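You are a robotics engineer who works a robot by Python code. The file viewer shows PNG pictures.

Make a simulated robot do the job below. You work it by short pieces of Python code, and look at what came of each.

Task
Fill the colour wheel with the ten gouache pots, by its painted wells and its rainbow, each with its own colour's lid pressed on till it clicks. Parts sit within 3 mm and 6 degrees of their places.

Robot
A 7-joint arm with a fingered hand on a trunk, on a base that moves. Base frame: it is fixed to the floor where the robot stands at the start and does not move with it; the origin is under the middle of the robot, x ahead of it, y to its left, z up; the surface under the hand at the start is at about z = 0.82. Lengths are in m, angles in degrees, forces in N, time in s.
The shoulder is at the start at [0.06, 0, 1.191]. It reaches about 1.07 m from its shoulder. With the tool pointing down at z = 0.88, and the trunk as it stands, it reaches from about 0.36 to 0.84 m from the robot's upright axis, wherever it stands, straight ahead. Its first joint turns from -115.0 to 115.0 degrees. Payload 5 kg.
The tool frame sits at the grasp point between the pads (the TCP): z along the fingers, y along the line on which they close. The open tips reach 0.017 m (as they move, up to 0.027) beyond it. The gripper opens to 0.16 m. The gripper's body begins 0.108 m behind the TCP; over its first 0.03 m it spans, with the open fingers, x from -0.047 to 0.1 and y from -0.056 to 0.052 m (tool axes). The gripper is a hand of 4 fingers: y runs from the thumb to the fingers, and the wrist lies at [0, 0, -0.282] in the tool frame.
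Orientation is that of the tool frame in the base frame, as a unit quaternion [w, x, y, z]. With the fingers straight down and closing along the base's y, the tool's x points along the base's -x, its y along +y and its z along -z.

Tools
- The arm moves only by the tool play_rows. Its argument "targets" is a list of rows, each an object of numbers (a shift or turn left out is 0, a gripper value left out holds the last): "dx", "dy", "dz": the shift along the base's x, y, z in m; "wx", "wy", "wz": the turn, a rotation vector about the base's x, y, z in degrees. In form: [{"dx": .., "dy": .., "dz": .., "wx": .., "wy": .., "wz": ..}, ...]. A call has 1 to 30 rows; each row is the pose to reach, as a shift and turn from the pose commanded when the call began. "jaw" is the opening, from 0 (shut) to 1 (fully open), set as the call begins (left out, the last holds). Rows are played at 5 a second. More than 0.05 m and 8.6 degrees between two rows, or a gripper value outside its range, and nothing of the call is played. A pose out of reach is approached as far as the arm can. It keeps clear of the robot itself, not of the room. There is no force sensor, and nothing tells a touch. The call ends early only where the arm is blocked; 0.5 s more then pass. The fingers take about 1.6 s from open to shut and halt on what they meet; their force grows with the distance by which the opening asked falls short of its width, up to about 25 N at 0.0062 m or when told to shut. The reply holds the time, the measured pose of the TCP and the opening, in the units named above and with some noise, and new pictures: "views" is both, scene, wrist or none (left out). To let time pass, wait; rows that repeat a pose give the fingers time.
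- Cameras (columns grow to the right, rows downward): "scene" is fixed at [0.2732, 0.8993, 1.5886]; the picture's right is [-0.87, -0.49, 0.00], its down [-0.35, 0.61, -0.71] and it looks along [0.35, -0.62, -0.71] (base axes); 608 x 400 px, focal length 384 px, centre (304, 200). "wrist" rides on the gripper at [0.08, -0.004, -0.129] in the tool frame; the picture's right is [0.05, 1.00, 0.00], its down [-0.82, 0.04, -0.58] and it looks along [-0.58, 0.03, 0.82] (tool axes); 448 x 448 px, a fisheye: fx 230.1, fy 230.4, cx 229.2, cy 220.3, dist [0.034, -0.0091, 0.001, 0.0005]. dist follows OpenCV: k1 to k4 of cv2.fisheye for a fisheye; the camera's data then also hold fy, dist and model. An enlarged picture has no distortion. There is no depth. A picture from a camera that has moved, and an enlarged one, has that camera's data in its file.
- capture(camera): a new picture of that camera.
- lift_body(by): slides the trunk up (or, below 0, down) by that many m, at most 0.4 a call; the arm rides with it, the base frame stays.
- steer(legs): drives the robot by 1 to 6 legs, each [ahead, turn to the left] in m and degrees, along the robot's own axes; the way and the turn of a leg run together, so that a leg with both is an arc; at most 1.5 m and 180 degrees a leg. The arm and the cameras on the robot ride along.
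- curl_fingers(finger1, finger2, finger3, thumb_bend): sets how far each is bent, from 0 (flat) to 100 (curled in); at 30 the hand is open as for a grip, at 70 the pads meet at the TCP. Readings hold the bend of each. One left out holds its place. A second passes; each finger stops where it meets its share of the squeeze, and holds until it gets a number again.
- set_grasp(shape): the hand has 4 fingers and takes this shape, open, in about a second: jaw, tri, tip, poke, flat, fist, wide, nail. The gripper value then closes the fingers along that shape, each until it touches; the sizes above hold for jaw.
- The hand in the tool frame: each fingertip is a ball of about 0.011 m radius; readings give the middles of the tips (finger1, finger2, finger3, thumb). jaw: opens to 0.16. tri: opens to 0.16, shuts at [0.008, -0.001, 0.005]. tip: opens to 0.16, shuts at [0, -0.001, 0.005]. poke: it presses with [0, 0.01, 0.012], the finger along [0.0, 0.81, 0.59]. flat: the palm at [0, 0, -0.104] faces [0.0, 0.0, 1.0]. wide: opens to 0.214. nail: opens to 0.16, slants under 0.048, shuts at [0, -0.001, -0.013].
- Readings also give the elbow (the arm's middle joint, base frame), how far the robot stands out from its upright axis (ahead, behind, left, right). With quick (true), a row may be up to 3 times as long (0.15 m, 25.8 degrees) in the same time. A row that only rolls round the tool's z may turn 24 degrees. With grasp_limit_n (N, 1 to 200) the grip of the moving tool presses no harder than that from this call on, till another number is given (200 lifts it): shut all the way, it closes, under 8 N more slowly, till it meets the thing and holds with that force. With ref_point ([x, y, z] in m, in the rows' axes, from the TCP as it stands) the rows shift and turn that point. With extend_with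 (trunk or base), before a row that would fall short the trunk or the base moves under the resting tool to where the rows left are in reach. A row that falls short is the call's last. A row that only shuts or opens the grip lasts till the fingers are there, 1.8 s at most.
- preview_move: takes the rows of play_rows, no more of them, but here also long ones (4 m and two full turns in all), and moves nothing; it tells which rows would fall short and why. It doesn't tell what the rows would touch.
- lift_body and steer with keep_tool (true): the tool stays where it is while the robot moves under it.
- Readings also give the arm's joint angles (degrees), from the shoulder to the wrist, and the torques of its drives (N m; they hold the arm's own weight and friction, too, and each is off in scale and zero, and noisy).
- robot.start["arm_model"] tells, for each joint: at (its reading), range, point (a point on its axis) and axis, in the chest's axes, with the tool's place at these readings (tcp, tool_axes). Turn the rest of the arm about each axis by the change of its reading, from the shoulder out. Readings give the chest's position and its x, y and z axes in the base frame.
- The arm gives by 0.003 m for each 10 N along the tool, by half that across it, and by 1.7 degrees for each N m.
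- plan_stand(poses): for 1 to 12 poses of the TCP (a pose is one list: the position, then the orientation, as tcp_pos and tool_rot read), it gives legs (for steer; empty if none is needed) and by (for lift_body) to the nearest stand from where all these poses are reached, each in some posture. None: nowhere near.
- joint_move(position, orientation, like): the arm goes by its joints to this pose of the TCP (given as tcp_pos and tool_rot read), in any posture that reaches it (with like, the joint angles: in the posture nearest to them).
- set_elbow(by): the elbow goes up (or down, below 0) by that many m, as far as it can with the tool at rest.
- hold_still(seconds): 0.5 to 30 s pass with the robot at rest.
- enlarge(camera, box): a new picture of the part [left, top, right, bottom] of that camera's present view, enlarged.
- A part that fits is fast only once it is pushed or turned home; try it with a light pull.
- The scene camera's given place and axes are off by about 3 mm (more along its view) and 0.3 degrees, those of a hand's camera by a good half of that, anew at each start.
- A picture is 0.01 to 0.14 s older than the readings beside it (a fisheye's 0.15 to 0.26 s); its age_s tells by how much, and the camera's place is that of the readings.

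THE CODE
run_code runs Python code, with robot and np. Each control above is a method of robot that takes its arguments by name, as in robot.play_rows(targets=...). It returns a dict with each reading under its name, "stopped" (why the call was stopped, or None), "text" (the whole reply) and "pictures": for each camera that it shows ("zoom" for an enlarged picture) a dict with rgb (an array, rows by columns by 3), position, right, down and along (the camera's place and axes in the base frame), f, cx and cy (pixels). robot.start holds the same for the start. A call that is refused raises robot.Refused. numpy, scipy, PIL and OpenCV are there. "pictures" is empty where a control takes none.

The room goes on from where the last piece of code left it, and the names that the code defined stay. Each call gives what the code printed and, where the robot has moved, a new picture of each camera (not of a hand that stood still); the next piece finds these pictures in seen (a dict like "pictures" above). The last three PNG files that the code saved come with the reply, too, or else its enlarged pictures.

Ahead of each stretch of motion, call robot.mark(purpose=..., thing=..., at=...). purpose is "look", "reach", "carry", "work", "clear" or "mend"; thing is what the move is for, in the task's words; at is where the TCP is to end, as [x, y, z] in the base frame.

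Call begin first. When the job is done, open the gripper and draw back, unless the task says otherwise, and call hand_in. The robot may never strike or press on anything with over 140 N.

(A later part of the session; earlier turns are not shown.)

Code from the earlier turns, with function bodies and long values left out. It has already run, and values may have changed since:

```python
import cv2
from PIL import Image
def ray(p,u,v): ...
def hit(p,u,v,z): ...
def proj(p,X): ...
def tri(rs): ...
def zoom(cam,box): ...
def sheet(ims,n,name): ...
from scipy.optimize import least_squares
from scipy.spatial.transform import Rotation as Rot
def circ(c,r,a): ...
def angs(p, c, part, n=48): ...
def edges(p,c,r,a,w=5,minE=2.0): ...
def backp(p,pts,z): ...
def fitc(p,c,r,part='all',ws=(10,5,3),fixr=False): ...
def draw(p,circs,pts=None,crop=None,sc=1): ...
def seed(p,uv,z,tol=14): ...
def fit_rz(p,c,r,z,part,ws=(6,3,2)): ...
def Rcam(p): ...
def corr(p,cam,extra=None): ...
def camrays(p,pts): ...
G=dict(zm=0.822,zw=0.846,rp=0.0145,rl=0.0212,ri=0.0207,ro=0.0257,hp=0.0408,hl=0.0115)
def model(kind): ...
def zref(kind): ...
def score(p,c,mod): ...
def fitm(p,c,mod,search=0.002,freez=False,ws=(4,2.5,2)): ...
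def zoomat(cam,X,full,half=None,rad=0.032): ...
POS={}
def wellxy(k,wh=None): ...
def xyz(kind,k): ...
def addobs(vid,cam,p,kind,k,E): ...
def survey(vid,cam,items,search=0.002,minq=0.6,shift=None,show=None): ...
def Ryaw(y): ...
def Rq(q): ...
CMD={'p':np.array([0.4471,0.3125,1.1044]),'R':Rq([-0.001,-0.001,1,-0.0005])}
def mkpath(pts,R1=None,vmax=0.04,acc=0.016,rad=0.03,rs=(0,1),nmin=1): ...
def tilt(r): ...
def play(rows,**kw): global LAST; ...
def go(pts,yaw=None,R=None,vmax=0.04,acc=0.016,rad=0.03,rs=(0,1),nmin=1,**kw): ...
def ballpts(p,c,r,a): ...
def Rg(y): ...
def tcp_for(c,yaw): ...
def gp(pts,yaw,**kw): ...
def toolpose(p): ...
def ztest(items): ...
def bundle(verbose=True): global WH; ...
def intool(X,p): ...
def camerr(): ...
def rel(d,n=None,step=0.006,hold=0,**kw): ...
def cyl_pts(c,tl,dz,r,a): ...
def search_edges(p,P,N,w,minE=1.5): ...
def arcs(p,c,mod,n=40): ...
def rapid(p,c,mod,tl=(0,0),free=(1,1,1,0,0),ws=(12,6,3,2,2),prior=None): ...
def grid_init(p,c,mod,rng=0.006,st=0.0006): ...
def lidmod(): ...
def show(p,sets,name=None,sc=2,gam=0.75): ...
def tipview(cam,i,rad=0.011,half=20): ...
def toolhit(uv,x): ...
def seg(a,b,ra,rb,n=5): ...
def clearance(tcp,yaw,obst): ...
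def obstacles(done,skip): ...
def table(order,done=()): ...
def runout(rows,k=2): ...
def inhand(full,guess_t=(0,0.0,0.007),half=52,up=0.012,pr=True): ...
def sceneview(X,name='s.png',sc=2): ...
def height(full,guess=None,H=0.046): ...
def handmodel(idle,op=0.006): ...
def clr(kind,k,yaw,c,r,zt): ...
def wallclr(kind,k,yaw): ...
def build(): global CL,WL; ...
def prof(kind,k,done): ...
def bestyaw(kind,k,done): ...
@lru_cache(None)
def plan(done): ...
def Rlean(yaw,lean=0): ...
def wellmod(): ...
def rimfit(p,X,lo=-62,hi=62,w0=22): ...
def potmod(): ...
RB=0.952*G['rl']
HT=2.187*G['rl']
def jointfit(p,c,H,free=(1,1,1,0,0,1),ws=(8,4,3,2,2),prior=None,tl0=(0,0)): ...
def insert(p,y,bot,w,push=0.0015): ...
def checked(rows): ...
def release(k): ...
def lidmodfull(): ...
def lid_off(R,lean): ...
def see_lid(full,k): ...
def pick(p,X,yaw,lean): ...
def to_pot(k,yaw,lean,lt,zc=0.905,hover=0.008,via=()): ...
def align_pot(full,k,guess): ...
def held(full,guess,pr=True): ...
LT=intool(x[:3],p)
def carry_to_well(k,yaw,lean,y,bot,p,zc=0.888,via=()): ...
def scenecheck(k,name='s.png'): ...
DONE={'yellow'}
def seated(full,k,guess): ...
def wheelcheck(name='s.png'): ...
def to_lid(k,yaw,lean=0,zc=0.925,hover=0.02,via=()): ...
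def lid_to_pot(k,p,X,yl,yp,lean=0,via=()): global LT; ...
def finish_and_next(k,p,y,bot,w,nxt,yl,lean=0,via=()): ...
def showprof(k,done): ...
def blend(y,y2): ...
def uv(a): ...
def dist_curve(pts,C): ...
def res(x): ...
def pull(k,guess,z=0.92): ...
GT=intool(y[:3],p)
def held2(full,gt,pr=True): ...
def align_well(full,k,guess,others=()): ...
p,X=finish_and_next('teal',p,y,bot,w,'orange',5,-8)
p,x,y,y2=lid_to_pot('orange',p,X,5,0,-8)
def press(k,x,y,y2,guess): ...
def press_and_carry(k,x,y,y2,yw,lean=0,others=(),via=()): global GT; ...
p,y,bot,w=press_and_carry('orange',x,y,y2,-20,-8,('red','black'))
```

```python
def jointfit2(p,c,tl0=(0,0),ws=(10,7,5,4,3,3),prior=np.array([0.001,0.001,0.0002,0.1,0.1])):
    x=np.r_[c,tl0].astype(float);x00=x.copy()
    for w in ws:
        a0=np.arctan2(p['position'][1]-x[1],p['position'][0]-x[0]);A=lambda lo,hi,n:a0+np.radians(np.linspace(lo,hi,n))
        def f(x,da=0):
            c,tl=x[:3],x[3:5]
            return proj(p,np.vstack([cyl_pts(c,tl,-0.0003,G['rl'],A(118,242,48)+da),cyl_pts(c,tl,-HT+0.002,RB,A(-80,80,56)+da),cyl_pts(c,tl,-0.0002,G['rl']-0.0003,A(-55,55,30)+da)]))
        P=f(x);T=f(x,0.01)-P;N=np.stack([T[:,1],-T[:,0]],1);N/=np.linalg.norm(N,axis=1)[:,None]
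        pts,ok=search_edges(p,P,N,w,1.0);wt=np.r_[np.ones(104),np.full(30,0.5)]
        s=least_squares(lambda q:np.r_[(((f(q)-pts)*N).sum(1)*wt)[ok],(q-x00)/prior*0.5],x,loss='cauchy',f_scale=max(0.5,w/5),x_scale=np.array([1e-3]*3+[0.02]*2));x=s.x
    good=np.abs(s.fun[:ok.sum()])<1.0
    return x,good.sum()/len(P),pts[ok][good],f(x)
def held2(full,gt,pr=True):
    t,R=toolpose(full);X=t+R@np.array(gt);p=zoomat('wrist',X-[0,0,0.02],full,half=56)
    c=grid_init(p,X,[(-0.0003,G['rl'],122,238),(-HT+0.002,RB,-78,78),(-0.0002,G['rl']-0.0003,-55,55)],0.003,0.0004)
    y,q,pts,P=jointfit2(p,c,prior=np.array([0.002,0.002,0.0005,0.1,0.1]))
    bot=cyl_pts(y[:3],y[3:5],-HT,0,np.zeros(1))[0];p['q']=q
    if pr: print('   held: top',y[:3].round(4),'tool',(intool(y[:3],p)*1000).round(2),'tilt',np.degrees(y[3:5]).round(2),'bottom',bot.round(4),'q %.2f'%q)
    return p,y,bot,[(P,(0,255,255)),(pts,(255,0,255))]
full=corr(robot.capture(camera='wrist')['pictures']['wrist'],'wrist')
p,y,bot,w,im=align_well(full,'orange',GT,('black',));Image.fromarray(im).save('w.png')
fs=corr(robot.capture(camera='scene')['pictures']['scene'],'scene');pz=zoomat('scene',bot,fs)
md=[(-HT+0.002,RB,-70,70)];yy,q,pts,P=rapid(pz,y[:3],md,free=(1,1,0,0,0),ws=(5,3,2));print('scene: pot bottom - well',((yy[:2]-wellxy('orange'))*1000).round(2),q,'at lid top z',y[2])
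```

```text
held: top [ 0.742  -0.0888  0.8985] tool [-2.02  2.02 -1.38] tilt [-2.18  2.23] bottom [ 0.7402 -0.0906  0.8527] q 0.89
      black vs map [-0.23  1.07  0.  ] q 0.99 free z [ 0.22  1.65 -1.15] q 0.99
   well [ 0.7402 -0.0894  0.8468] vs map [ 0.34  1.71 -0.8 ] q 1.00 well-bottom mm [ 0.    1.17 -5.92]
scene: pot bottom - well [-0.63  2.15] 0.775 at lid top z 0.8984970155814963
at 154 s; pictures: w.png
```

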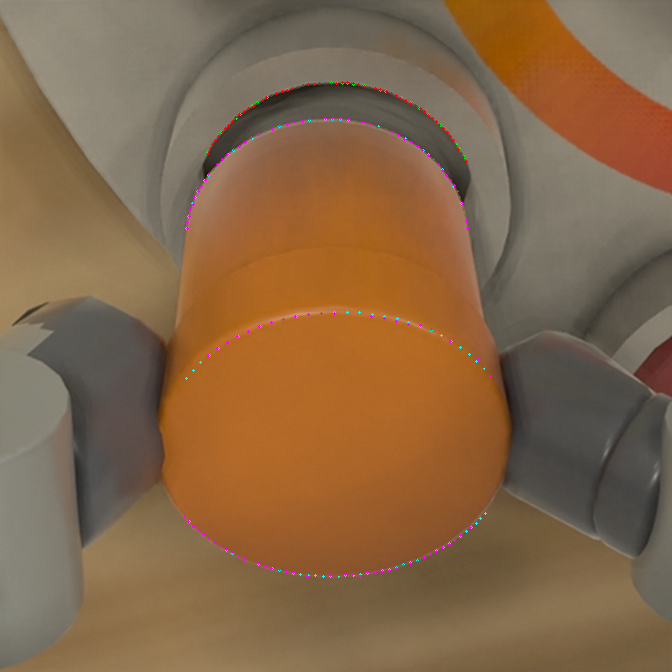

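```python
sh=xyz('well','orange')-w;aa=np.linspace(0,6.28,60)
sets=[(proj(pz,cyl_pts(y[:3]+sh,y[3:5],-HT+0.002,RB,aa)),(255,255,0)),(proj(pz,cyl_pts(y[:3]+sh,y[3:5],0,G['rl'],aa)),(0,255,255)),(proj(pz,circ(xyz('well','orange'),G['ri'],aa)),(0,255,0))]
im=show(pz,sets,sc=5);Image.fromarray(im[380:1250,1150:1900]).save('s.png')
```

```text
at 154 s; pictures: s.png
```

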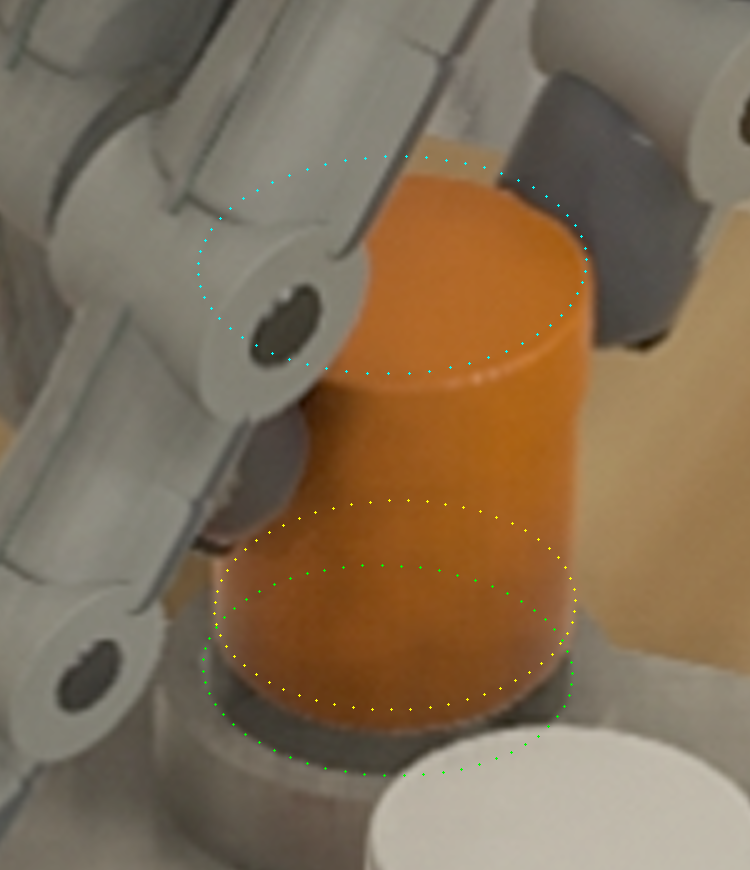

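```python
def insert(p,y,bot,w,push=0.0015):
    t,R=toolpose(p);ref=bot-t;rv=-np.array([y[3],y[4],0]);d=w-bot;rows=[]
    gap=CMD['p'][2]+0.0003+ref[2]-G['zw'];print('   gap by command %.1f, in the picture %.1f'%(gap*1000,-d[2]*1000));gap=min(gap,-d[2])
    dep=gap+0.014+push
    zs=[max(0,min(0.0015,gap-0.003)),gap-0.0015,gap+0.0015,gap+0.0055,gap+0.010,gap+0.0138,dep]
    for i,z in enumerate(zs):
        f=0.8 if i==0 else 1.0
        q=np.r_[d[:2]*f,-z]+ref-Rot.from_rotvec(rv*f).apply(ref);wv=np.degrees(rv*f)
        rows.append(dict(dx=float(q[0]),dy=float(q[1]),dz=float(q[2]),wx=float(wv[0]),wy=float(wv[1]),wz=0.))
    return play(runout(rows,1))
y=y.copy();y[3:5]=np.radians([-1.8,1.0])
p,X=finish_and_next('orange',p,y,bot,w,'red',-15,0)
```

```text
gap by command 5.0, in the picture 5.9
t 155.3 tcp [0.7403, -0.0919, 0.8786] err [ 1.  -0.9  2.7] rerr [-0.15 -0.26  0.15] w 0.036 f [-0.0002  0.0279  0.0058] th [-0.0005 -0.0287  0.0025] 
   tq [-0.61, -34.7, 1.81, -9.24, 0.22, -0.38, 0.0] 
   cam-derived err [-0.33 -0.88  0.  ] [-0.21 -0.23  0.11]
   lid top [ 0.7406 -0.0909  0.8781] tool [-1.51  1.54 -1.88] q 0.89 | free tilt: tool [-1.41  1.6  -2.09] [-0.3  0.3] 0.91
   lid top above rim 30.5 (seated 31.9) xy vs map [0.7 0.2]
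t 156.8 tcp [0.7388, -0.0917, 0.877] err [-0.5 -0.7  1.1] rerr [-0.13 -0.15  0.15] w 0.0521 f [-0.0001  0.0357  0.006 ] th [-0.0004 -0.0379  0.0038] 
   tq [-1.46, -35.26, 1.81, -9.85, 0.29, -0.27, 0.07] 
t 160.6 tcp [0.7318, 0.4284, 0.8648] err [-1.6  0.6  1.2] rerr [-0.08  0.24  0.05] w 0.0522 f [-0.0001  0.0357  0.006 ] th [-0.0004 -0.0379  0.0038] 
   tq [-0.94, -35.32, 1.59, -9.18, 0.23, -0.15, -0.01] 
   cam-derived err [-1.19  1.52  0.8 ] [-0.16  0.19  0.  ]
   lid [0.731  0.4259 0.8349] vs map [-1.4 -1.  -2.4] tool [ 0.21 -3.51 29.53] q 0.96
   scene: red [0. 0.] | orange* [0.5 0. ] q0.9 | yellow* [0.1 0.3] q1.0 | green* [0.3 0.7] q0.9 | teal* [0.1 0.2] q0.9 | blue [-0. -0.] | purple [-0.1 -0. ] | pink [-0.  0.] | black [-0.  0.] | white* [-0.1 -0.9] q0.9
at 161 s; pictures: scene, wrist, w.png, s.png
```

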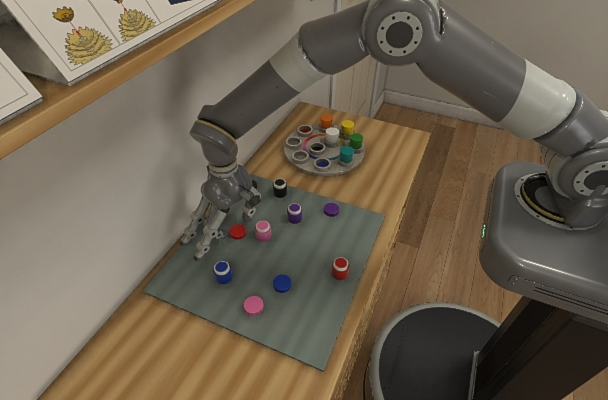

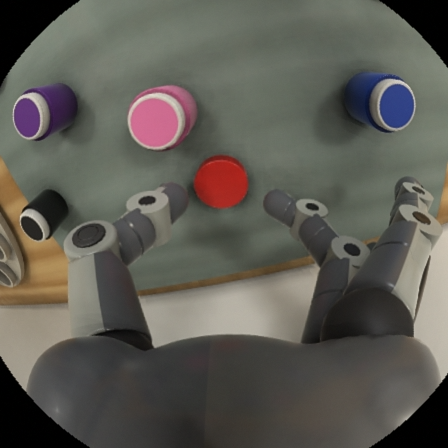

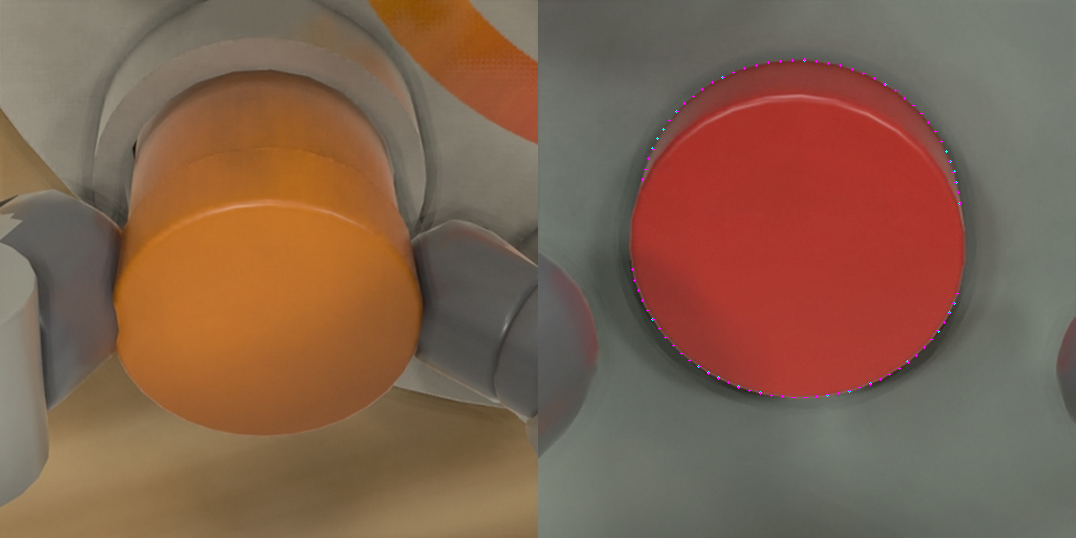

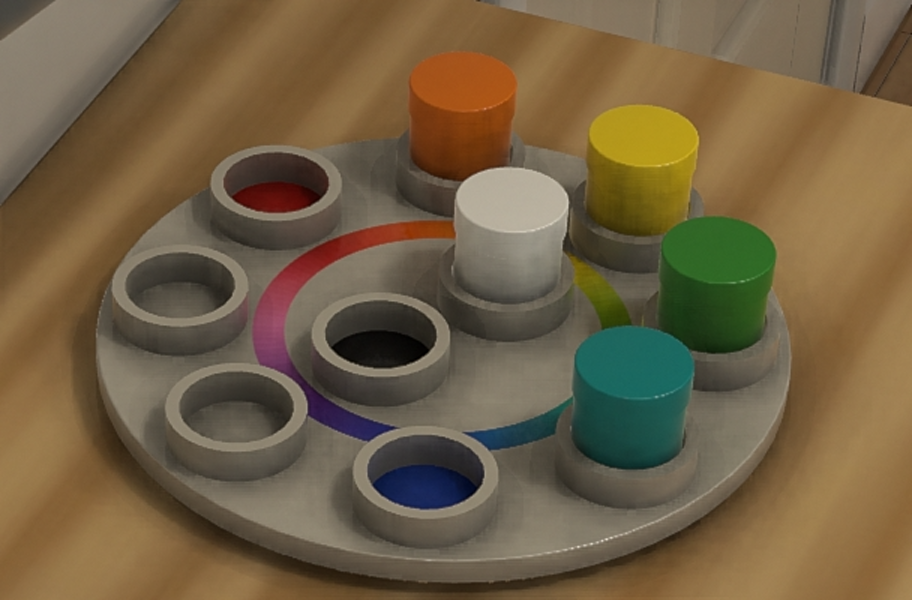

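```python
def pick(p,X,yaw,lean):
    t,R=toolpose(p);Rr=Rlean(yaw,lean)*CMD['R'].inv();d=X-lid_off(Rr.as_matrix()@R,lean)-t;rv=Rr.as_rotvec(degrees=True);rows=[]
    z0=0.8441+abs(lean)*0.00005;d[2]=np.clip(CMD['p'][2]+d[2],z0-0.0005,z0+0.0007)-CMD['p'][2]
    print('   descend',(d*1000).round(1))
    for f,g in((0.2,0.5),(0.55,0.9),(0.85,1),(1,1)):
        rows.append(dict(dx=float(d[0]*g),dy=float(d[1]*g),dz=float(d[2]*f),wx=float(rv[0]*g),wy=float(rv[1]*g),wz=float(rv[2]*g)))
    play(rows)
    return rel([0,0,0],jaw=0,grasp_limit_n=6)
p,x,y,y2=lid_to_pot('red',p,X,-15,5,0)
```

```text
descend [ -1.2  -2.8 -20. ]
t 161.6 tcp [0.7305, 0.4253, 0.8445] err [-1.6  0.3  0.9] rerr [-0.1   0.13  0.05] w 0.0523 f [-0.0001  0.0357  0.006 ] th [-0.0004 -0.0379  0.0038] 
   tq [-0.26, -32.54, 1.21, -7.79, 0.19, -0.13, 0.06] 
t 162.7 tcp [0.7302, 0.4253, 0.8446] err [-1.9  0.3  1. ] rerr [ 0.11 -0.01 -0.06] w 0.04 f [0.     0.0314 0.0066] th [-0.0003 -0.0306  0.004 ] 
   tq [-0.45, -32.43, 0.76, -7.15, -0.06, -0.05, 0.03] 
   cam-derived err [-1.53  0.41  1.64] [-0.01  0.12 -0.08]
   lid top [0.7305 0.4273 0.8375] tool [0.57 1.75 7.78] q 0.98 | free tilt: tool [0.55 1.75 7.86] [-0.  -0.2] 1.0
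t 166.4 tcp [0.4529, 0.4061, 0.8961] err [0.9 0.1 1.1] rerr [-0.11 -0.   -0.19] w 0.0395 f [0.0001 0.03   0.006 ] th [-0.0003 -0.0306  0.004 ] 
   tq [-0.69, -20.64, 1.69, -5.05, 0.15, -0.02, -0.01] 
   cam-derived err [-1.13  0.01  0.3 ] [-0.21  0.01 -0.08]
   lid top [0.4501 0.4075 0.8865] tool [0.58 1.54 8.73] q 0.94 | free tilt: tool [0.56 1.47 8.79] [ 0.4 -0.1] 0.94
   pot [0.4501 0.408  0.868 ] vs map [-0.2  0.3  0. ] q 1.00 free z [0.4505 0.4081 0.8665] q 1.00 pot-lid mm [ -0.07   0.52 -18.54] [  0.34   0.57 -20.04]
at 166 s; pictures: scene, wrist, w.png, s.png
```

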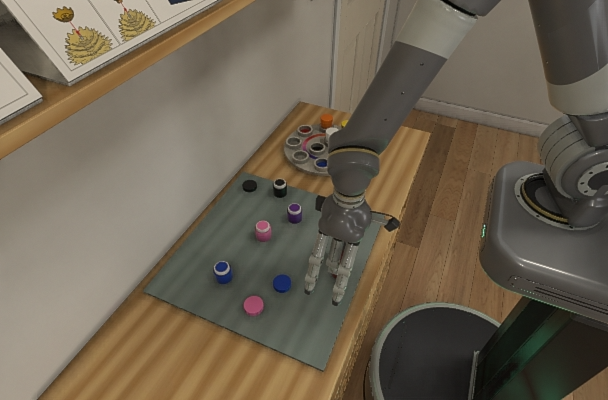

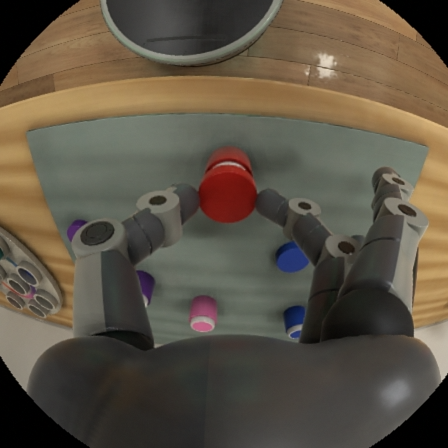

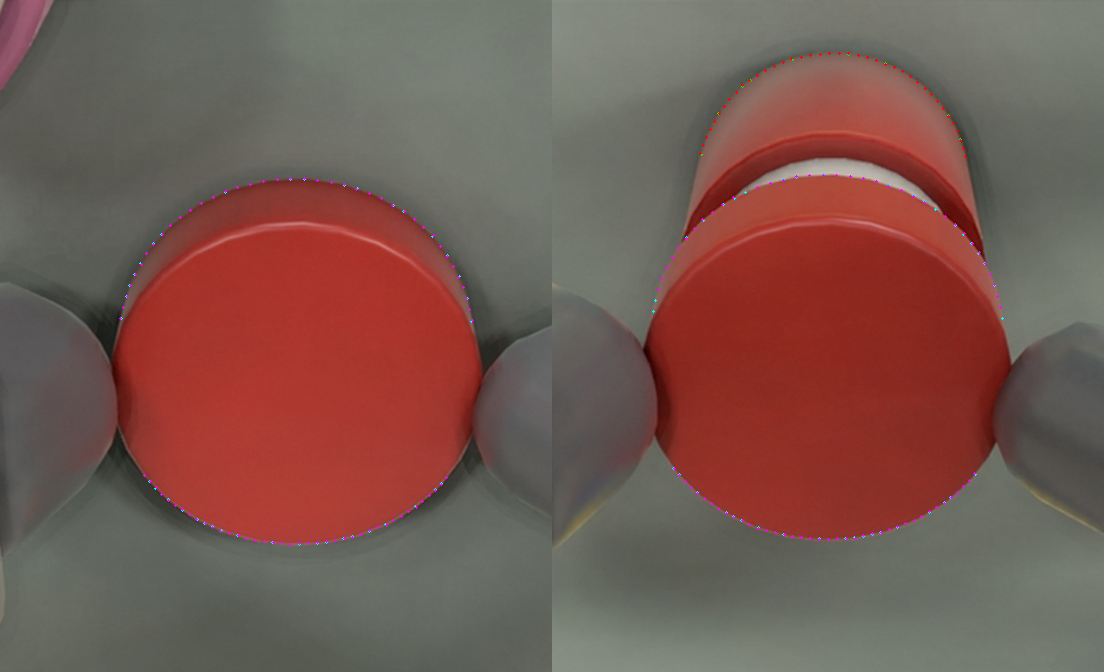

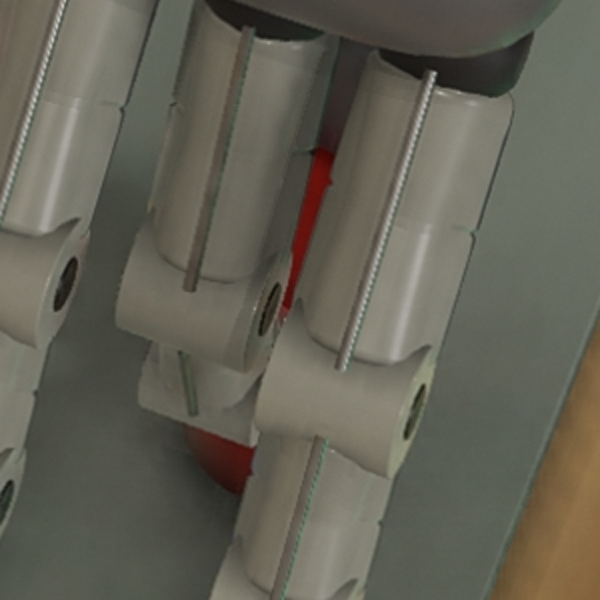

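```python
def press(k,x,y,y2,guess):
    d=0.35*y+0.65*y2-x[:3];z0=CMD['p'][2]
    D=0.5*(x[2]-y[2])+0.5*(z0+0.0006+CMD['R'].apply(guess)[2]-zref('pot'))
    robot.mark(purpose='work',thing='press the '+k+' lid home',at=[*POS['pot',k].round(3),0.875])
    zs=[0.003,D-0.0122,D-0.009,D-0.006,D-0.0035,D-0.0015,D-0.0005]
    play([dict(dx=float(d[0]),dy=float(d[1]),dz=float(-z)) for z in zs])
    full=corr(robot.capture(camera='wrist')['pictures']['wrist'],'wrist');p,h,a=height(full,guess-[0,0,0.001],HT+0.001)
    if h[5]>HT+0.0045: return None,[a]
    play([dict(dz=-z) for z in(0.0005,0.0025,0.005,0.008,0.008)],grasp_limit_n=25);full=camerr();p,h,b=height(full,guess-[0,0,0.003],HT)
    g=intool(h[:3],p)
    if h[5]>HT+0.0012: return None,[a,b]
    if g[2]>0.0025:
        robot.mark(purpose='reach',thing=k+' lid, gripped at its middle to carry the pot',at=[*POS['pot',k].round(3),0.872])
        play([dict(dz=0.004),dict(dz=0.007)])
        zt=z0-(D-(HT-G['hp']))-(guess[2]-0.0018)-CMD['p'][2]
        play([dict(dz=0.0),dict(dz=float(zt*0.5)),dict(dz=float(zt))],jaw=0.30)
        rel([0,0,0],jaw=0,grasp_limit_n=14);full=camerr();p,h,_,s_=held2(full,np.r_[g[:2],0.001]);g=intool(h[:3],p);b=show(p,s_,sc=1.5)
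    return g,[a,b]
def pull(k,guess,z=0.921):
    robot.mark(purpose='work',thing='light pull on the '+k+' lid',at=[*POS['pot',k].round(3),z])
    L=z-CMD['p'][2];zs=L*np.array([0.02,0.1,0.25,0.45,0.66,0.84,0.96,1])
    play([dict(dz=float(q)) for q in zs],grasp_limit_n=14);full=camerr()
    p,y,bot,s_=held2(full,guess);return p,y,bot,show(p,s_,sc=1.5)
def press_and_carry(k,x,y,y2,yw,lean=0,others=(),via=()):
    global GT
    g,ims=press(k,x,y,y2,LT)
    if g is None or not -0.005<g[2]<0.0038 or LAST['gripper_width']<0.033:
        sheet(ims,3,'x.png');raise RuntimeError('check the lid / grip')
    p,y,bot,im=pull(k,g);ims.append(im);GT=intool(y[:3],p)
    sheet([cv2.resize(i[:,100:572],None,fx=0.7,fy=0.7,interpolation=cv2.INTER_AREA) for i in ims],3,'x.png')
    assert p['q']>0.65 and np.abs(np.degrees(y[3:5])).max()<4.5 and LAST['gripper_width']>0.033,('pot not along?',p['q'])
    carry_to_well(k,yw,lean,y,bot,p,via=via);full=camerr()
    p,y,bot,w,im=align_well(full,k,GT,others);Image.fromarray(im).save('w.png');scenecheck(k)
    return p,y,bot,w
p,y,bot,w=press_and_carry('red',x,y,y2,10,0,('black','purple'))
showprof('pink',DONE|{'red'})
```

```text
t 168.2 tcp [0.4522, 0.4071, 0.8798] err [0.  0.5 3. ] rerr [-0.11 -0.   -0.19] w 0.0397 f [0.0001 0.03   0.006 ] th [ 0.     -0.0303  0.0022] 
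   tq [-1.57, -20.7, 1.88, -4.6, 0.25, -0.2, 0.1] 
   H 45.43 q 0.98 lid top [0.4502 0.409  0.8714] tool [0.86 1.55 6.98]
t 169.3 tcp [0.4524, 0.4065, 0.8774] err [ 0.2 -0.1  8.6] rerr [-0.1  -0.35 -0.07] w 0.038 f [-0.0005  0.0291  0.0048] th [ 0.     -0.03    0.0031] 
   tq [-1.02, -13.44, 2.53, -1.8, 0.35, -0.26, 0.04] 
   cam-derived err [ 0.36 -1.36  8.27] [-0.17 -0.26 -0.09]
   H 45.41 q 0.98 lid top [0.4508 0.4069 0.8716] tool [1.58 1.84 5.38]
t 170.0 tcp [0.4541, 0.4068, 0.8791] err [1.9 0.2 3.3] rerr [-0.1  -0.23 -0.07] w 0.0377 f [-0.0005  0.0291  0.0048] th [ 0.     -0.03    0.0031] 
   tq [-1.81, -18.48, 1.5, -3.71, 0.1, 0.0, 0.09] 
t 171.6 tcp [0.4522, 0.4053, 0.8755] err [ 0.  -1.3  2.5] rerr [-0.12  0.11 -0.19] w 0.049 f [0.0002 0.0339 0.0053] th [ 0.0001 -0.036   0.0037] 
   tq [-1.58, -21.81, 1.69, -4.4, 0.16, -0.27, 0.01] 
t 172.9 tcp [0.4523, 0.4053, 0.8753] err [ 0.1 -1.3  2.3] rerr [-0.12  0.11 -0.19] w 0.0391 f [-0.0001  0.0277  0.0059] th [ 0.0002 -0.0317  0.0044] 
   tq [-1.63, -21.61, 1.82, -4.94, 0.1, -0.2, 0.03] 
   cam-derived err [-0.36  0.51  0.24] [-0.02 -0.03 -0.  ]
   held: top [0.4519 0.4074 0.8703] tool [-0.09  0.33  2.93] tilt [0.55 1.15] bottom [0.451  0.4079 0.8245] q 0.96
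t 174.9 tcp [0.4523, 0.4054, 0.9224] err [ 0.1 -1.2  1.4] rerr [-0.11 -0.   -0.19] w 0.0383 f [-0.0001  0.0277  0.0059] th [ 0.0002 -0.0317  0.0044] 
   tq [-0.85, -19.83, 1.5, -6.39, 0.1, -0.02, 0.02] 
   cam-derived err [-0.42 -0.44  0.42] [-0.04  0.05 -0.15]
   held: top [0.4514 0.4068 0.9186] tool [0.25 0.72 2.82] tilt [0.36 1.36] bottom [0.4504 0.4071 0.8727] q 0.93
t 179.2 tcp [0.7939, -0.0369, 0.9027] err [-1.2  0.3  1.7] rerr [-0.22 -0.13 -0.13] w 0.038 f [-0.0001  0.0277  0.0059] th [ 0.0002 -0.0317  0.0044] 
   tq [-0.83, -38.82, 2.27, -10.35, 0.18, -0.12, 0.02] 
   cam-derived err [-1.   -0.22 -0.4 ] [-0.29 -0.03 -0.09]
   held: top [ 0.7938 -0.0368  0.8978] tool [0.15 0.71 2.74] tilt [0.28 1.17] bottom [ 0.7929 -0.0366  0.852 ] q 0.94
      black vs map [-1.53  0.56  0.  ] q 0.99 free z [-1.53  0.65 -0.21] q 0.99
      purple vs map [-1.58  0.33  0.  ] q 0.79 free z [-1.57  0.71 -0.49] q 0.78
   well [ 0.7912 -0.036   0.8473] vs map [-1.46  0.67 -0.24] q 1.00 well-bottom mm [-1.7   0.59 -4.62]
lid -60:26 -55:26 -50:23 -45:20 -40:17 -35:15 -30:14 -25:13 -20:12 -15:12 -10:13 -5:14 0:15 5:18 10:20 15:23 20:26 25:29 30:32 35:35 40:33 45:29 50:25 55:22 60:19 65:17 70:16 75:16 80:17 85:18 90:20
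pot -60:40 -55:38 -50:35 -45:34 -40:30 -35:24 -30:20 -25:18 -20:17 -15:20 -10:24 -5:29 0:25 5:20 10:18 15:17 20:19 25:23 30:29 35:35 40:39 45:42 50:46 55:41 60:38 65:37 70:37 75:39 80:42 85:46 90:50
well -25:8 -20:5 20:5 25:7 30:10 35:13 40:16 45:19 50:23 55:27 60:30 65:33 70:27 75:25 80:21 85:13
at 179 s; pictures: scene, wrist, x.png, w.png, s.png
```

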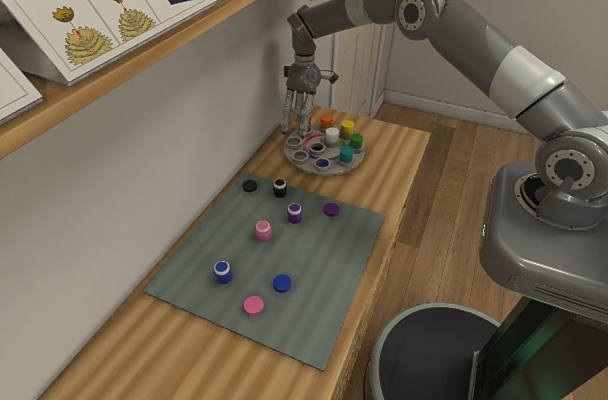

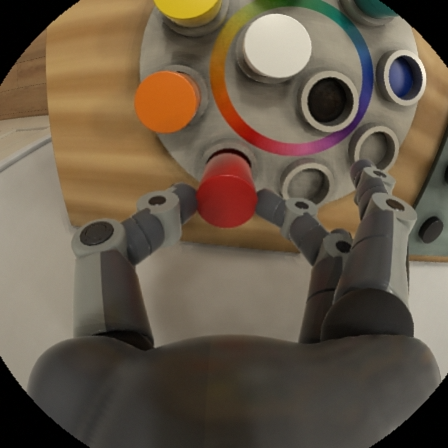

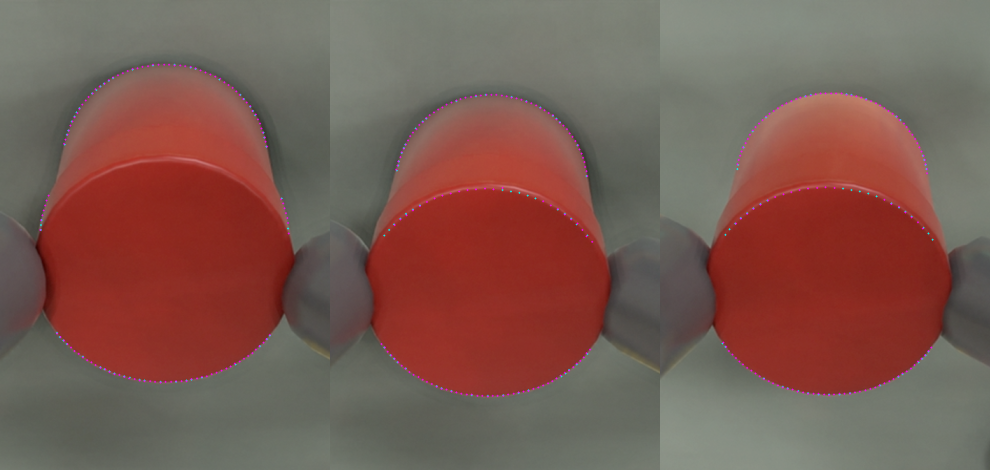

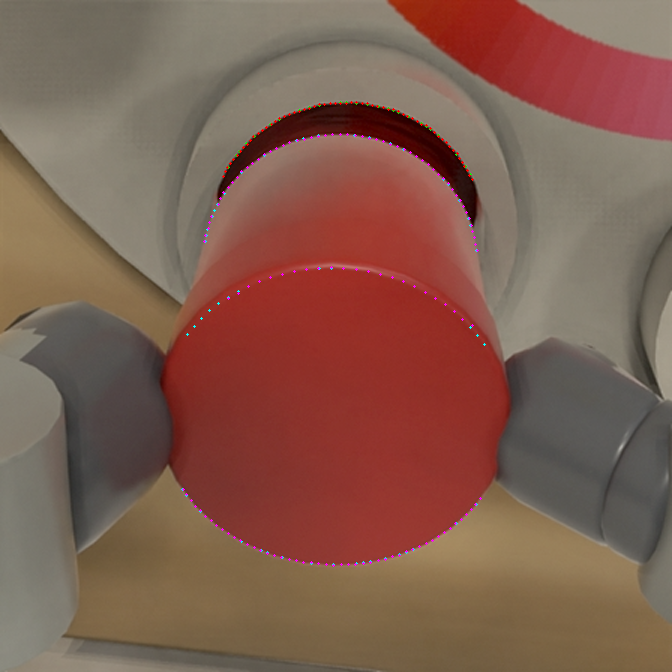

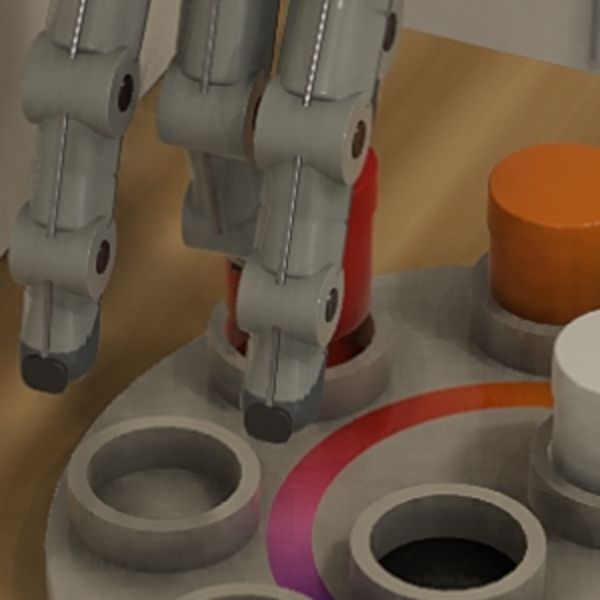

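```python
def unbias(y,b=1.0):
    y=y.copy();y[3:5]-=np.radians(b)*CMD['R'].apply([0,1,0])[:2];return y
p,X=finish_and_next('red',p,unbias(y),bot,w,'pink',20,0)
```

```text
gap by command 5.1, in the picture 4.6
t 181.0 tcp [0.7933, -0.0352, 0.8827] err [0.1 1.1 1.9] rerr [-0.21 -0.22 -0.13] w 0.038 f [-0.0001  0.0277  0.0059] th [ 0.0002 -0.0317  0.0044] 
   tq [-0.67, -37.98, 1.5, -10.75, 0.06, 0.02, 0.02] 
   cam-derived err [-0.57 -0.56  0.28] [-0.28 -0.14 -0.15]
   lid top [ 0.7913 -0.0364  0.8794] tool [1.23 0.65 1.67] q 0.94 | free tilt: tool [1.2  0.6  1.89] [ 0.4 -0.5] 0.95
   lid top above rim 31.9 (seated 31.9) xy vs map [-1.3  0.2]
t 182.6 tcp [0.7931, -0.0356, 0.883] err [-0.1  0.7  2.2] rerr [-0.21 -0.22 -0.13] w 0.0525 f [0.0009 0.0354 0.0064] th [ 0.0005 -0.0391  0.0038] 
   tq [-1.18, -37.77, 1.51, -10.22, 0.12, -0.13, 0.08] 
t 187.0 tcp [0.5752, 0.5795, 0.8651] err [-1.4 -0.3  1.5] rerr [-0.38  0.17 -0.08] w 0.0527 f [0.0009 0.0354 0.0064] th [ 0.0005 -0.0391  0.0038] 
   tq [-0.64, -31.76, 2.89, -8.1, 0.25, -0.19, 0.07] 
   cam-derived err [-2.65  0.46  0.92] [-0.28  0.18  0.07]
   lid [0.5747 0.5794 0.8358] vs map [-1.3  0.4 -1.5] tool [-0.49 -0.97 28.73] q 0.99
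   scene: red* [0. 0.] q0.0 | orange* [0. 0.] q0.0 | yellow* [0.1 0.2] q0.8 | green* [0.3 0.7] q0.9 | teal* [0.1 0.2] q0.9 | blue [-0. -0.] | white* [-0.1 -0.8] q0.5
at 187 s; pictures: scene, wrist, w.png, s.png
```

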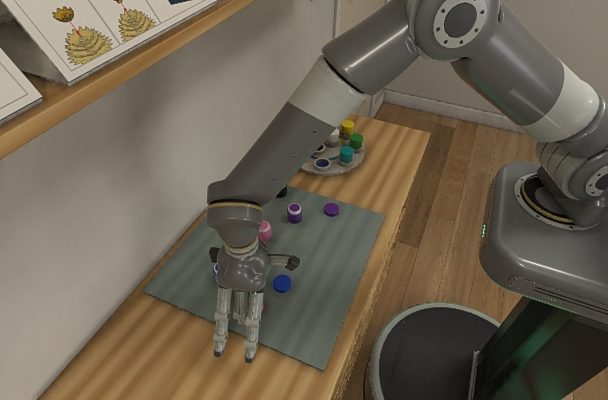

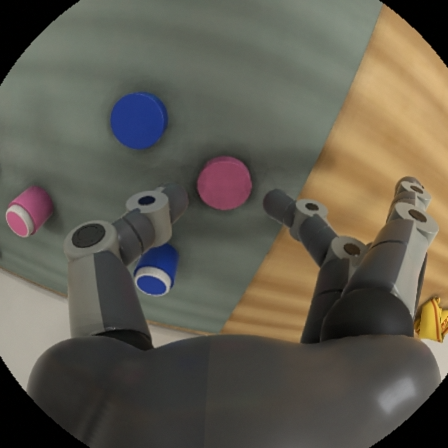

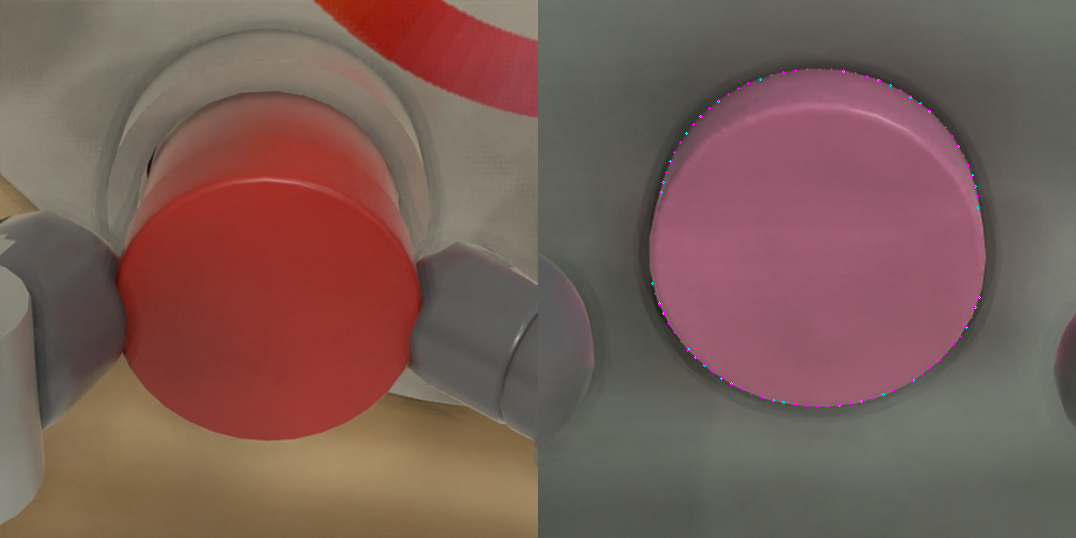

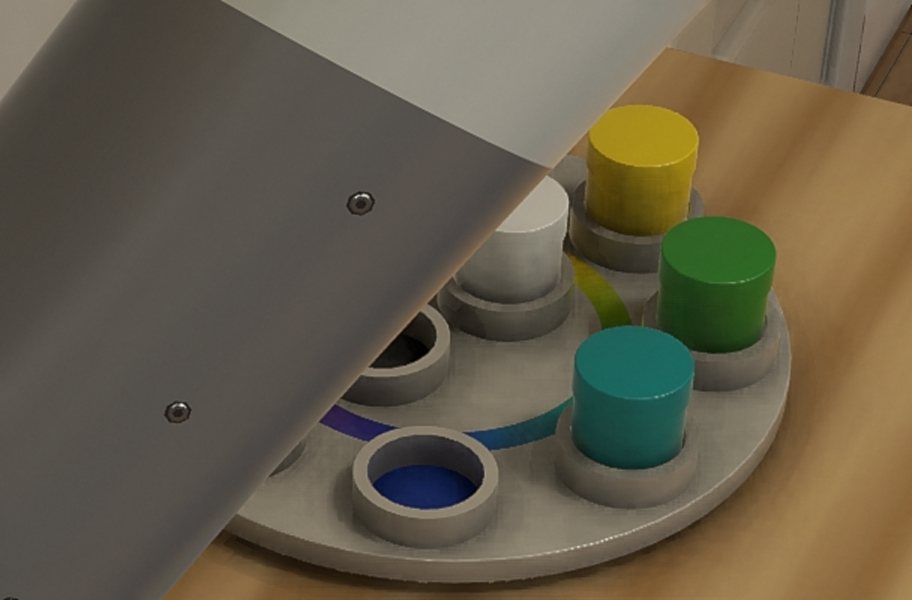

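```python
p,x,y,y2=lid_to_pot('pink',p,X,20,30,0)
```

```text
descend [  0.3  -0.4 -20. ]
t 188.3 tcp [0.5767, 0.5797, 0.8454] err [-0.2  0.3  1.8] rerr [-0.02  0.11 -0.08] w 0.0527 f [0.0009 0.0354 0.0064] th [ 0.0005 -0.0391  0.0038] 
   tq [-0.58, -29.75, 2.67, -6.2, 0.23, 0.11, 0.01] 
t 189.2 tcp [0.5758, 0.5806, 0.8477] err [-1.1  1.2  4.1] rerr [-0.02  0.11 -0.08] w 0.0377 f [0.0006 0.03   0.0061] th [ 0.0001 -0.0322  0.0048] 
   tq [-0.4, -28.84, 2.15, -6.52, 0.15, -0.02, -0.03] 
   cam-derived err [-2.08 -0.37  2.83] [-0.09  0.01  0.05]
   lid top [0.5748 0.5794 0.8386] tool [-0.04  0.38  7.88] q 0.99 | free tilt: tool [-0.07  0.43  8.15] [ 0.1 -0.7] 1.0
t 192.5 tcp [0.6692, 0.3995, 0.8962] err [-0.3 -1.4  1.2] rerr [-0.25  0.05 -0.09] w 0.0377 f [-0.0002  0.0292  0.006 ] th [ 0.0001 -0.0311  0.004 ] 
   tq [-1.49, -30.79, 2.9, -7.86, 0.16, -0.17, 0.09] 
   cam-derived err [-0.98 -1.65  0.81] [-0.35  0.07 -0.28]
   lid top [0.6685 0.3997 0.8875] tool [-0.17  0.44  8.33] q 0.96 | free tilt: tool [-0.23  0.21  8.56] [1.4 0.3] 0.98
   pot [0.6678 0.4009 0.868 ] vs map [-0.4 -0.3  0. ] q 1.00 free z [0.6679 0.401  0.8675] q 1.00 pot-lid mm [ -0.65   1.23 -19.55] [ -0.56   1.29 -19.98]
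at 193 s; pictures: scene, wrist, w.png, s.png
```

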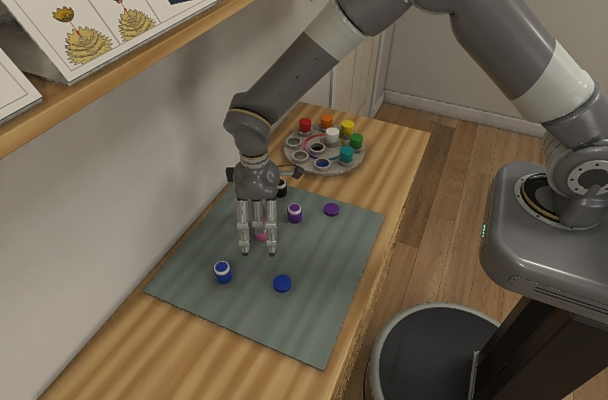

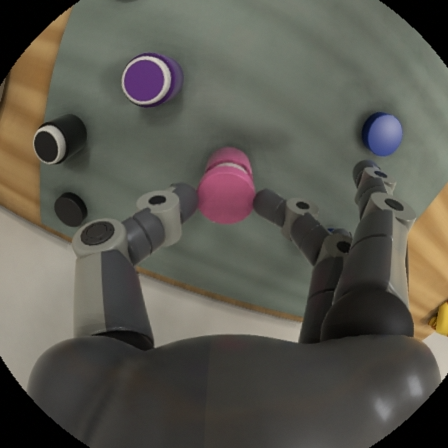

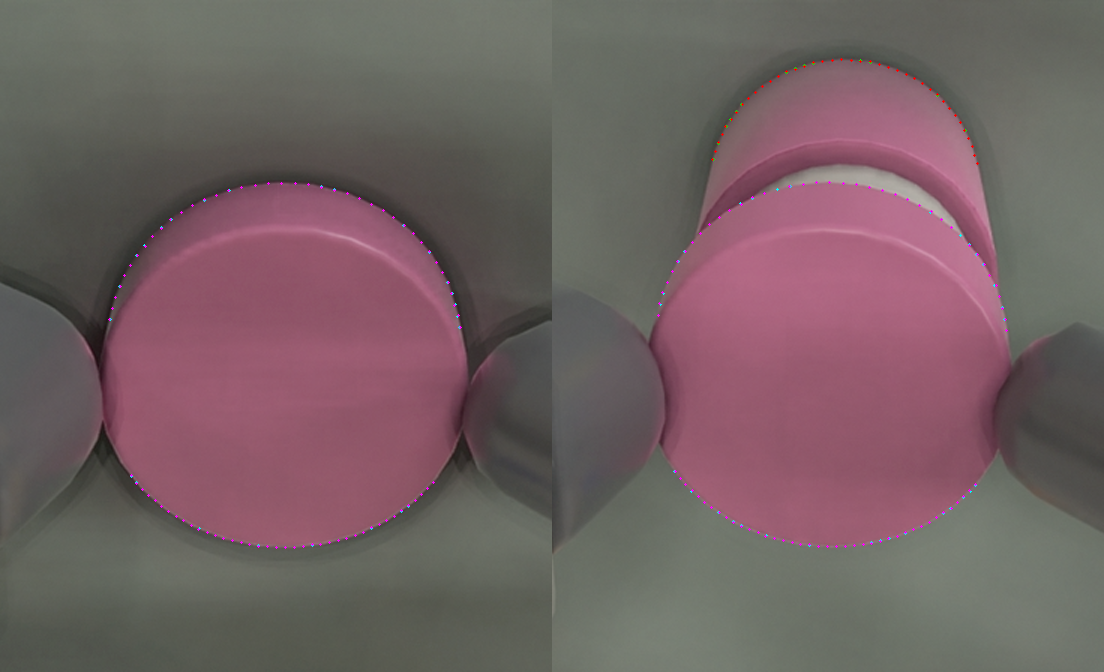

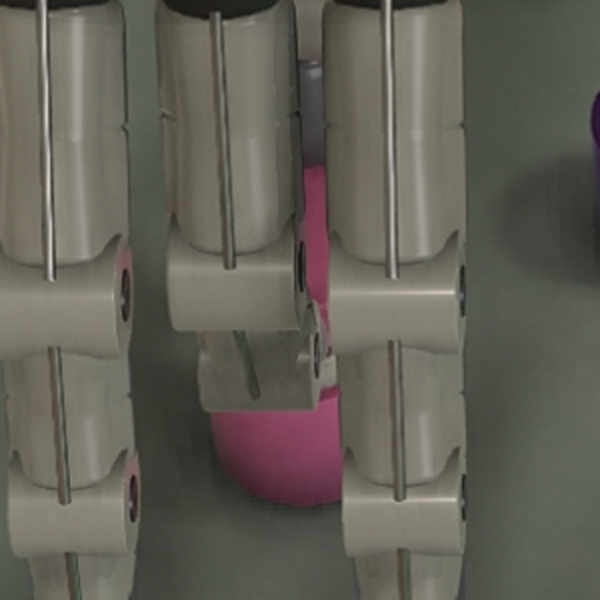

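```python
p,y,bot,w=press_and_carry('pink',x,y,y2,40,0,('black','purple'))
showprof('purple',DONE|{'pink'});print();showprof('black',DONE|{'pink'});print();showprof('black',DONE|{'pink','purple'});print();showprof('purple',DONE|{'pink','black'})
```

```text
t 194.1 tcp [0.6691, 0.402, 0.8801] err [ 0.2 -0.2  4. ] rerr [-0.33 -0.09 -0.34] w 0.0378 f [-0.0002  0.0292  0.006 ] th [ 0.0001 -0.0311  0.004 ] 
   tq [-2.68, -28.58, 2.81, -7.03, 0.14, -0.37, 0.04] 
   H 46.33 q 0.81 lid top [0.6674 0.4015 0.8719] tool [0.54 0.39 6.68]
t 195.2 tcp [0.6707, 0.4021, 0.8761] err [ 1.8 -0.1  8. ] rerr [-0.27 -0.31 -0.2 ] w 0.0381 f [-0.0002  0.0292  0.006 ] th [ 0.0003 -0.0293  0.0033] 
   tq [-1.94, -20.15, 3.35, -4.22, 0.51, -0.28, 0.1] 
   cam-derived err [-0.72 -1.47  8.32] [-0.3  -0.46 -0.25]
   H 45.90 q 0.97 lid top [0.6678 0.4017 0.8708] tool [-0.08  1.12  5.56]
t 195.8 tcp [0.668, 0.403, 0.8788] err [-0.9  0.8  3.7] rerr [-0.33 -0.09 -0.2 ] w 0.0374 f [-0.0009  0.0277  0.0061] th [ 0.0003 -0.0293  0.0033] 
   tq [-2.36, -27.28, 2.97, -5.59, 0.35, 0.32, 0.05] 
t 197.5 tcp [0.6675, 0.4022, 0.8737] err [-1.4  0.   0.9] rerr [-0.36  0.02 -0.2 ] w 0.0478 f [0.0001 0.0342 0.0058] th [-0.0005 -0.0359  0.0041] 
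   tq [-1.33, -30.97, 2.93, -7.87, 0.13, -0.11, 0.04] 
t 198.8 tcp [0.6674, 0.4022, 0.8733] err [-1.5  0.   0.5] rerr [-0.36  0.02 -0.2 ] w 0.0372 f [0.0004 0.0273 0.0061] th [-0.0001 -0.031   0.0043] 
   tq [-0.96, -31.03, 2.68, -8.23, 0.16, -0.08, 0.0] 
   cam-derived err [-0.87 -0.08  0.04] [-0.28  0.08 -0.22]
   held: top [0.6692 0.4018 0.8716] tool [-0.84 -0.79  1.19] tilt [1.76 1.69] bottom [0.6678 0.4032 0.8258] q 0.93
t 200.7 tcp [0.6686, 0.4027, 0.9214] err [-0.3  0.5  0.4] rerr [-0.22 -0.06 -0.2 ] w 0.0371 f [0.0004 0.0273 0.0061] th [-0.0001 -0.031   0.0043] 
   tq [-0.48, -31.14, 2.88, -9.11, 0.05, -0.02, -0.01] 
   cam-derived err [-1.23 -0.34 -0.67] [-0.24 -0.01 -0.26]
   held: top [0.6684 0.4021 0.9193] tool [-0.74 -0.11  1.05] tilt [1.28 1.29] bottom [0.6674 0.4031 0.8734] q 0.93
t 204.0 tcp [0.7925, 0.0382, 0.9009] err [-0.6  0.1  1.7] rerr [-0.04  0.11 -0.23] w 0.0371 f [0.0004 0.0273 0.0061] th [-0.0001 -0.031   0.0043] 
   tq [-1.33, -37.22, 2.54, -10.4, 0.14, -0.14, 0.08] 
   cam-derived err [-0.36 -0.78 -0.36] [-0.18  0.02 -0.08]
   held: top [0.7929 0.0372 0.8983] tool [-0.05 -0.16  0.48] tilt [1.59 0.81] bottom [0.7922 0.0385 0.8525] q 0.96
      black vs map [-0.41  0.43  0.  ] q 1.00 free z [-0.47  0.58 -0.58] q 1.00
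      purple vs map [-0.59  0.08  0.  ] q 1.00 free z [-0.58  0.61 -0.9 ] q 0.99
   well [0.791  0.0398 0.8471] vs map [-0.49  0.58 -0.52] q 0.83 well-bottom mm [-1.23  1.28 -5.43]
lid -10:8 -5:16 0:24 5:31 10:39 15:46 20:52 25:59 30:65 35:71 40:74 45:76 50:72 55:69 60:65 65:61 70:57 75:52 80:48 85:43 90:38
pot -60:52 -55:60 -50:68 -45:74 -40:76 -35:76 -30:73 -25:70 -20:67 -15:64 -10:61 -5:58 0:55 5:52 10:49 15:47 20:44 25:42 30:40 35:38 40:37 45:36 50:35 55:35 60:36 65:37 70:38 75:39 80:41 85:44 90:46
well -60:22 -55:24 -50:28 -45:32 -40:37 -35:43 -30:41 -25:38 -20:35 -15:31 -10:28 -5:24 0:21 5:17 10:14 15:11 20:8 25:5 65:5 70:7 75:10 80:13 85:6

lid -5:13 0:25 5:30 10:26 15:21 20:17 25:13 30:10 35:8 40:5
pot -60:29 -55:31 -50:35 -45:39 -40:44 -35:50 -30:57 -25:65 -20:62 -15:55 -10:46 -5:38 0:30 5:22 10:13
well 20:7 25:10 30:14 35:17 40:15 45:7

lid -5:13 0:25 5:30 10:26 15:21 20:17 25:13 30:10 35:8 40:5
pot -60:29 -55:31 -50:35 -45:39 -40:44 -35:50 -30:57 -25:65 -20:74 -15:84 -10:94 -5:105 0:116 5:122 10:118 15:113 20:109 25:105 30:102 35:99 40:97 45:95 50:94 55:94 60:94 65:91 70:89 75:87 80:86 85:86 90:86
well 20:7 25:10 30:14 35:17 40:15 45:7

lid -10:8 -5:16 0:24 5:31 10:39 15:46 20:52 25:59 30:65 35:71 40:74 45:76 50:72 55:69 60:65 65:61 70:57 75:52 80:48 85:43 90:38
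pot -60:108 -55:110 -50:113 -45:117 -40:116 -35:114 -30:111 -25:104 -20:98 -15:93 -10:89 -5:85 0:84 5:83 10:84 15:86 20:89 25:89 30:86 35:84 40:83 45:84 50:86 55:89 60:93 65:99 70:105 75:112 80:119 85:127 90:135
well -60:9 -55:6 10:5 15:8 20:8 25:5 65:5 70:7 75:10 80:13 85:6
at 204 s; pictures: scene, wrist, x.png, w.png, s.png
```

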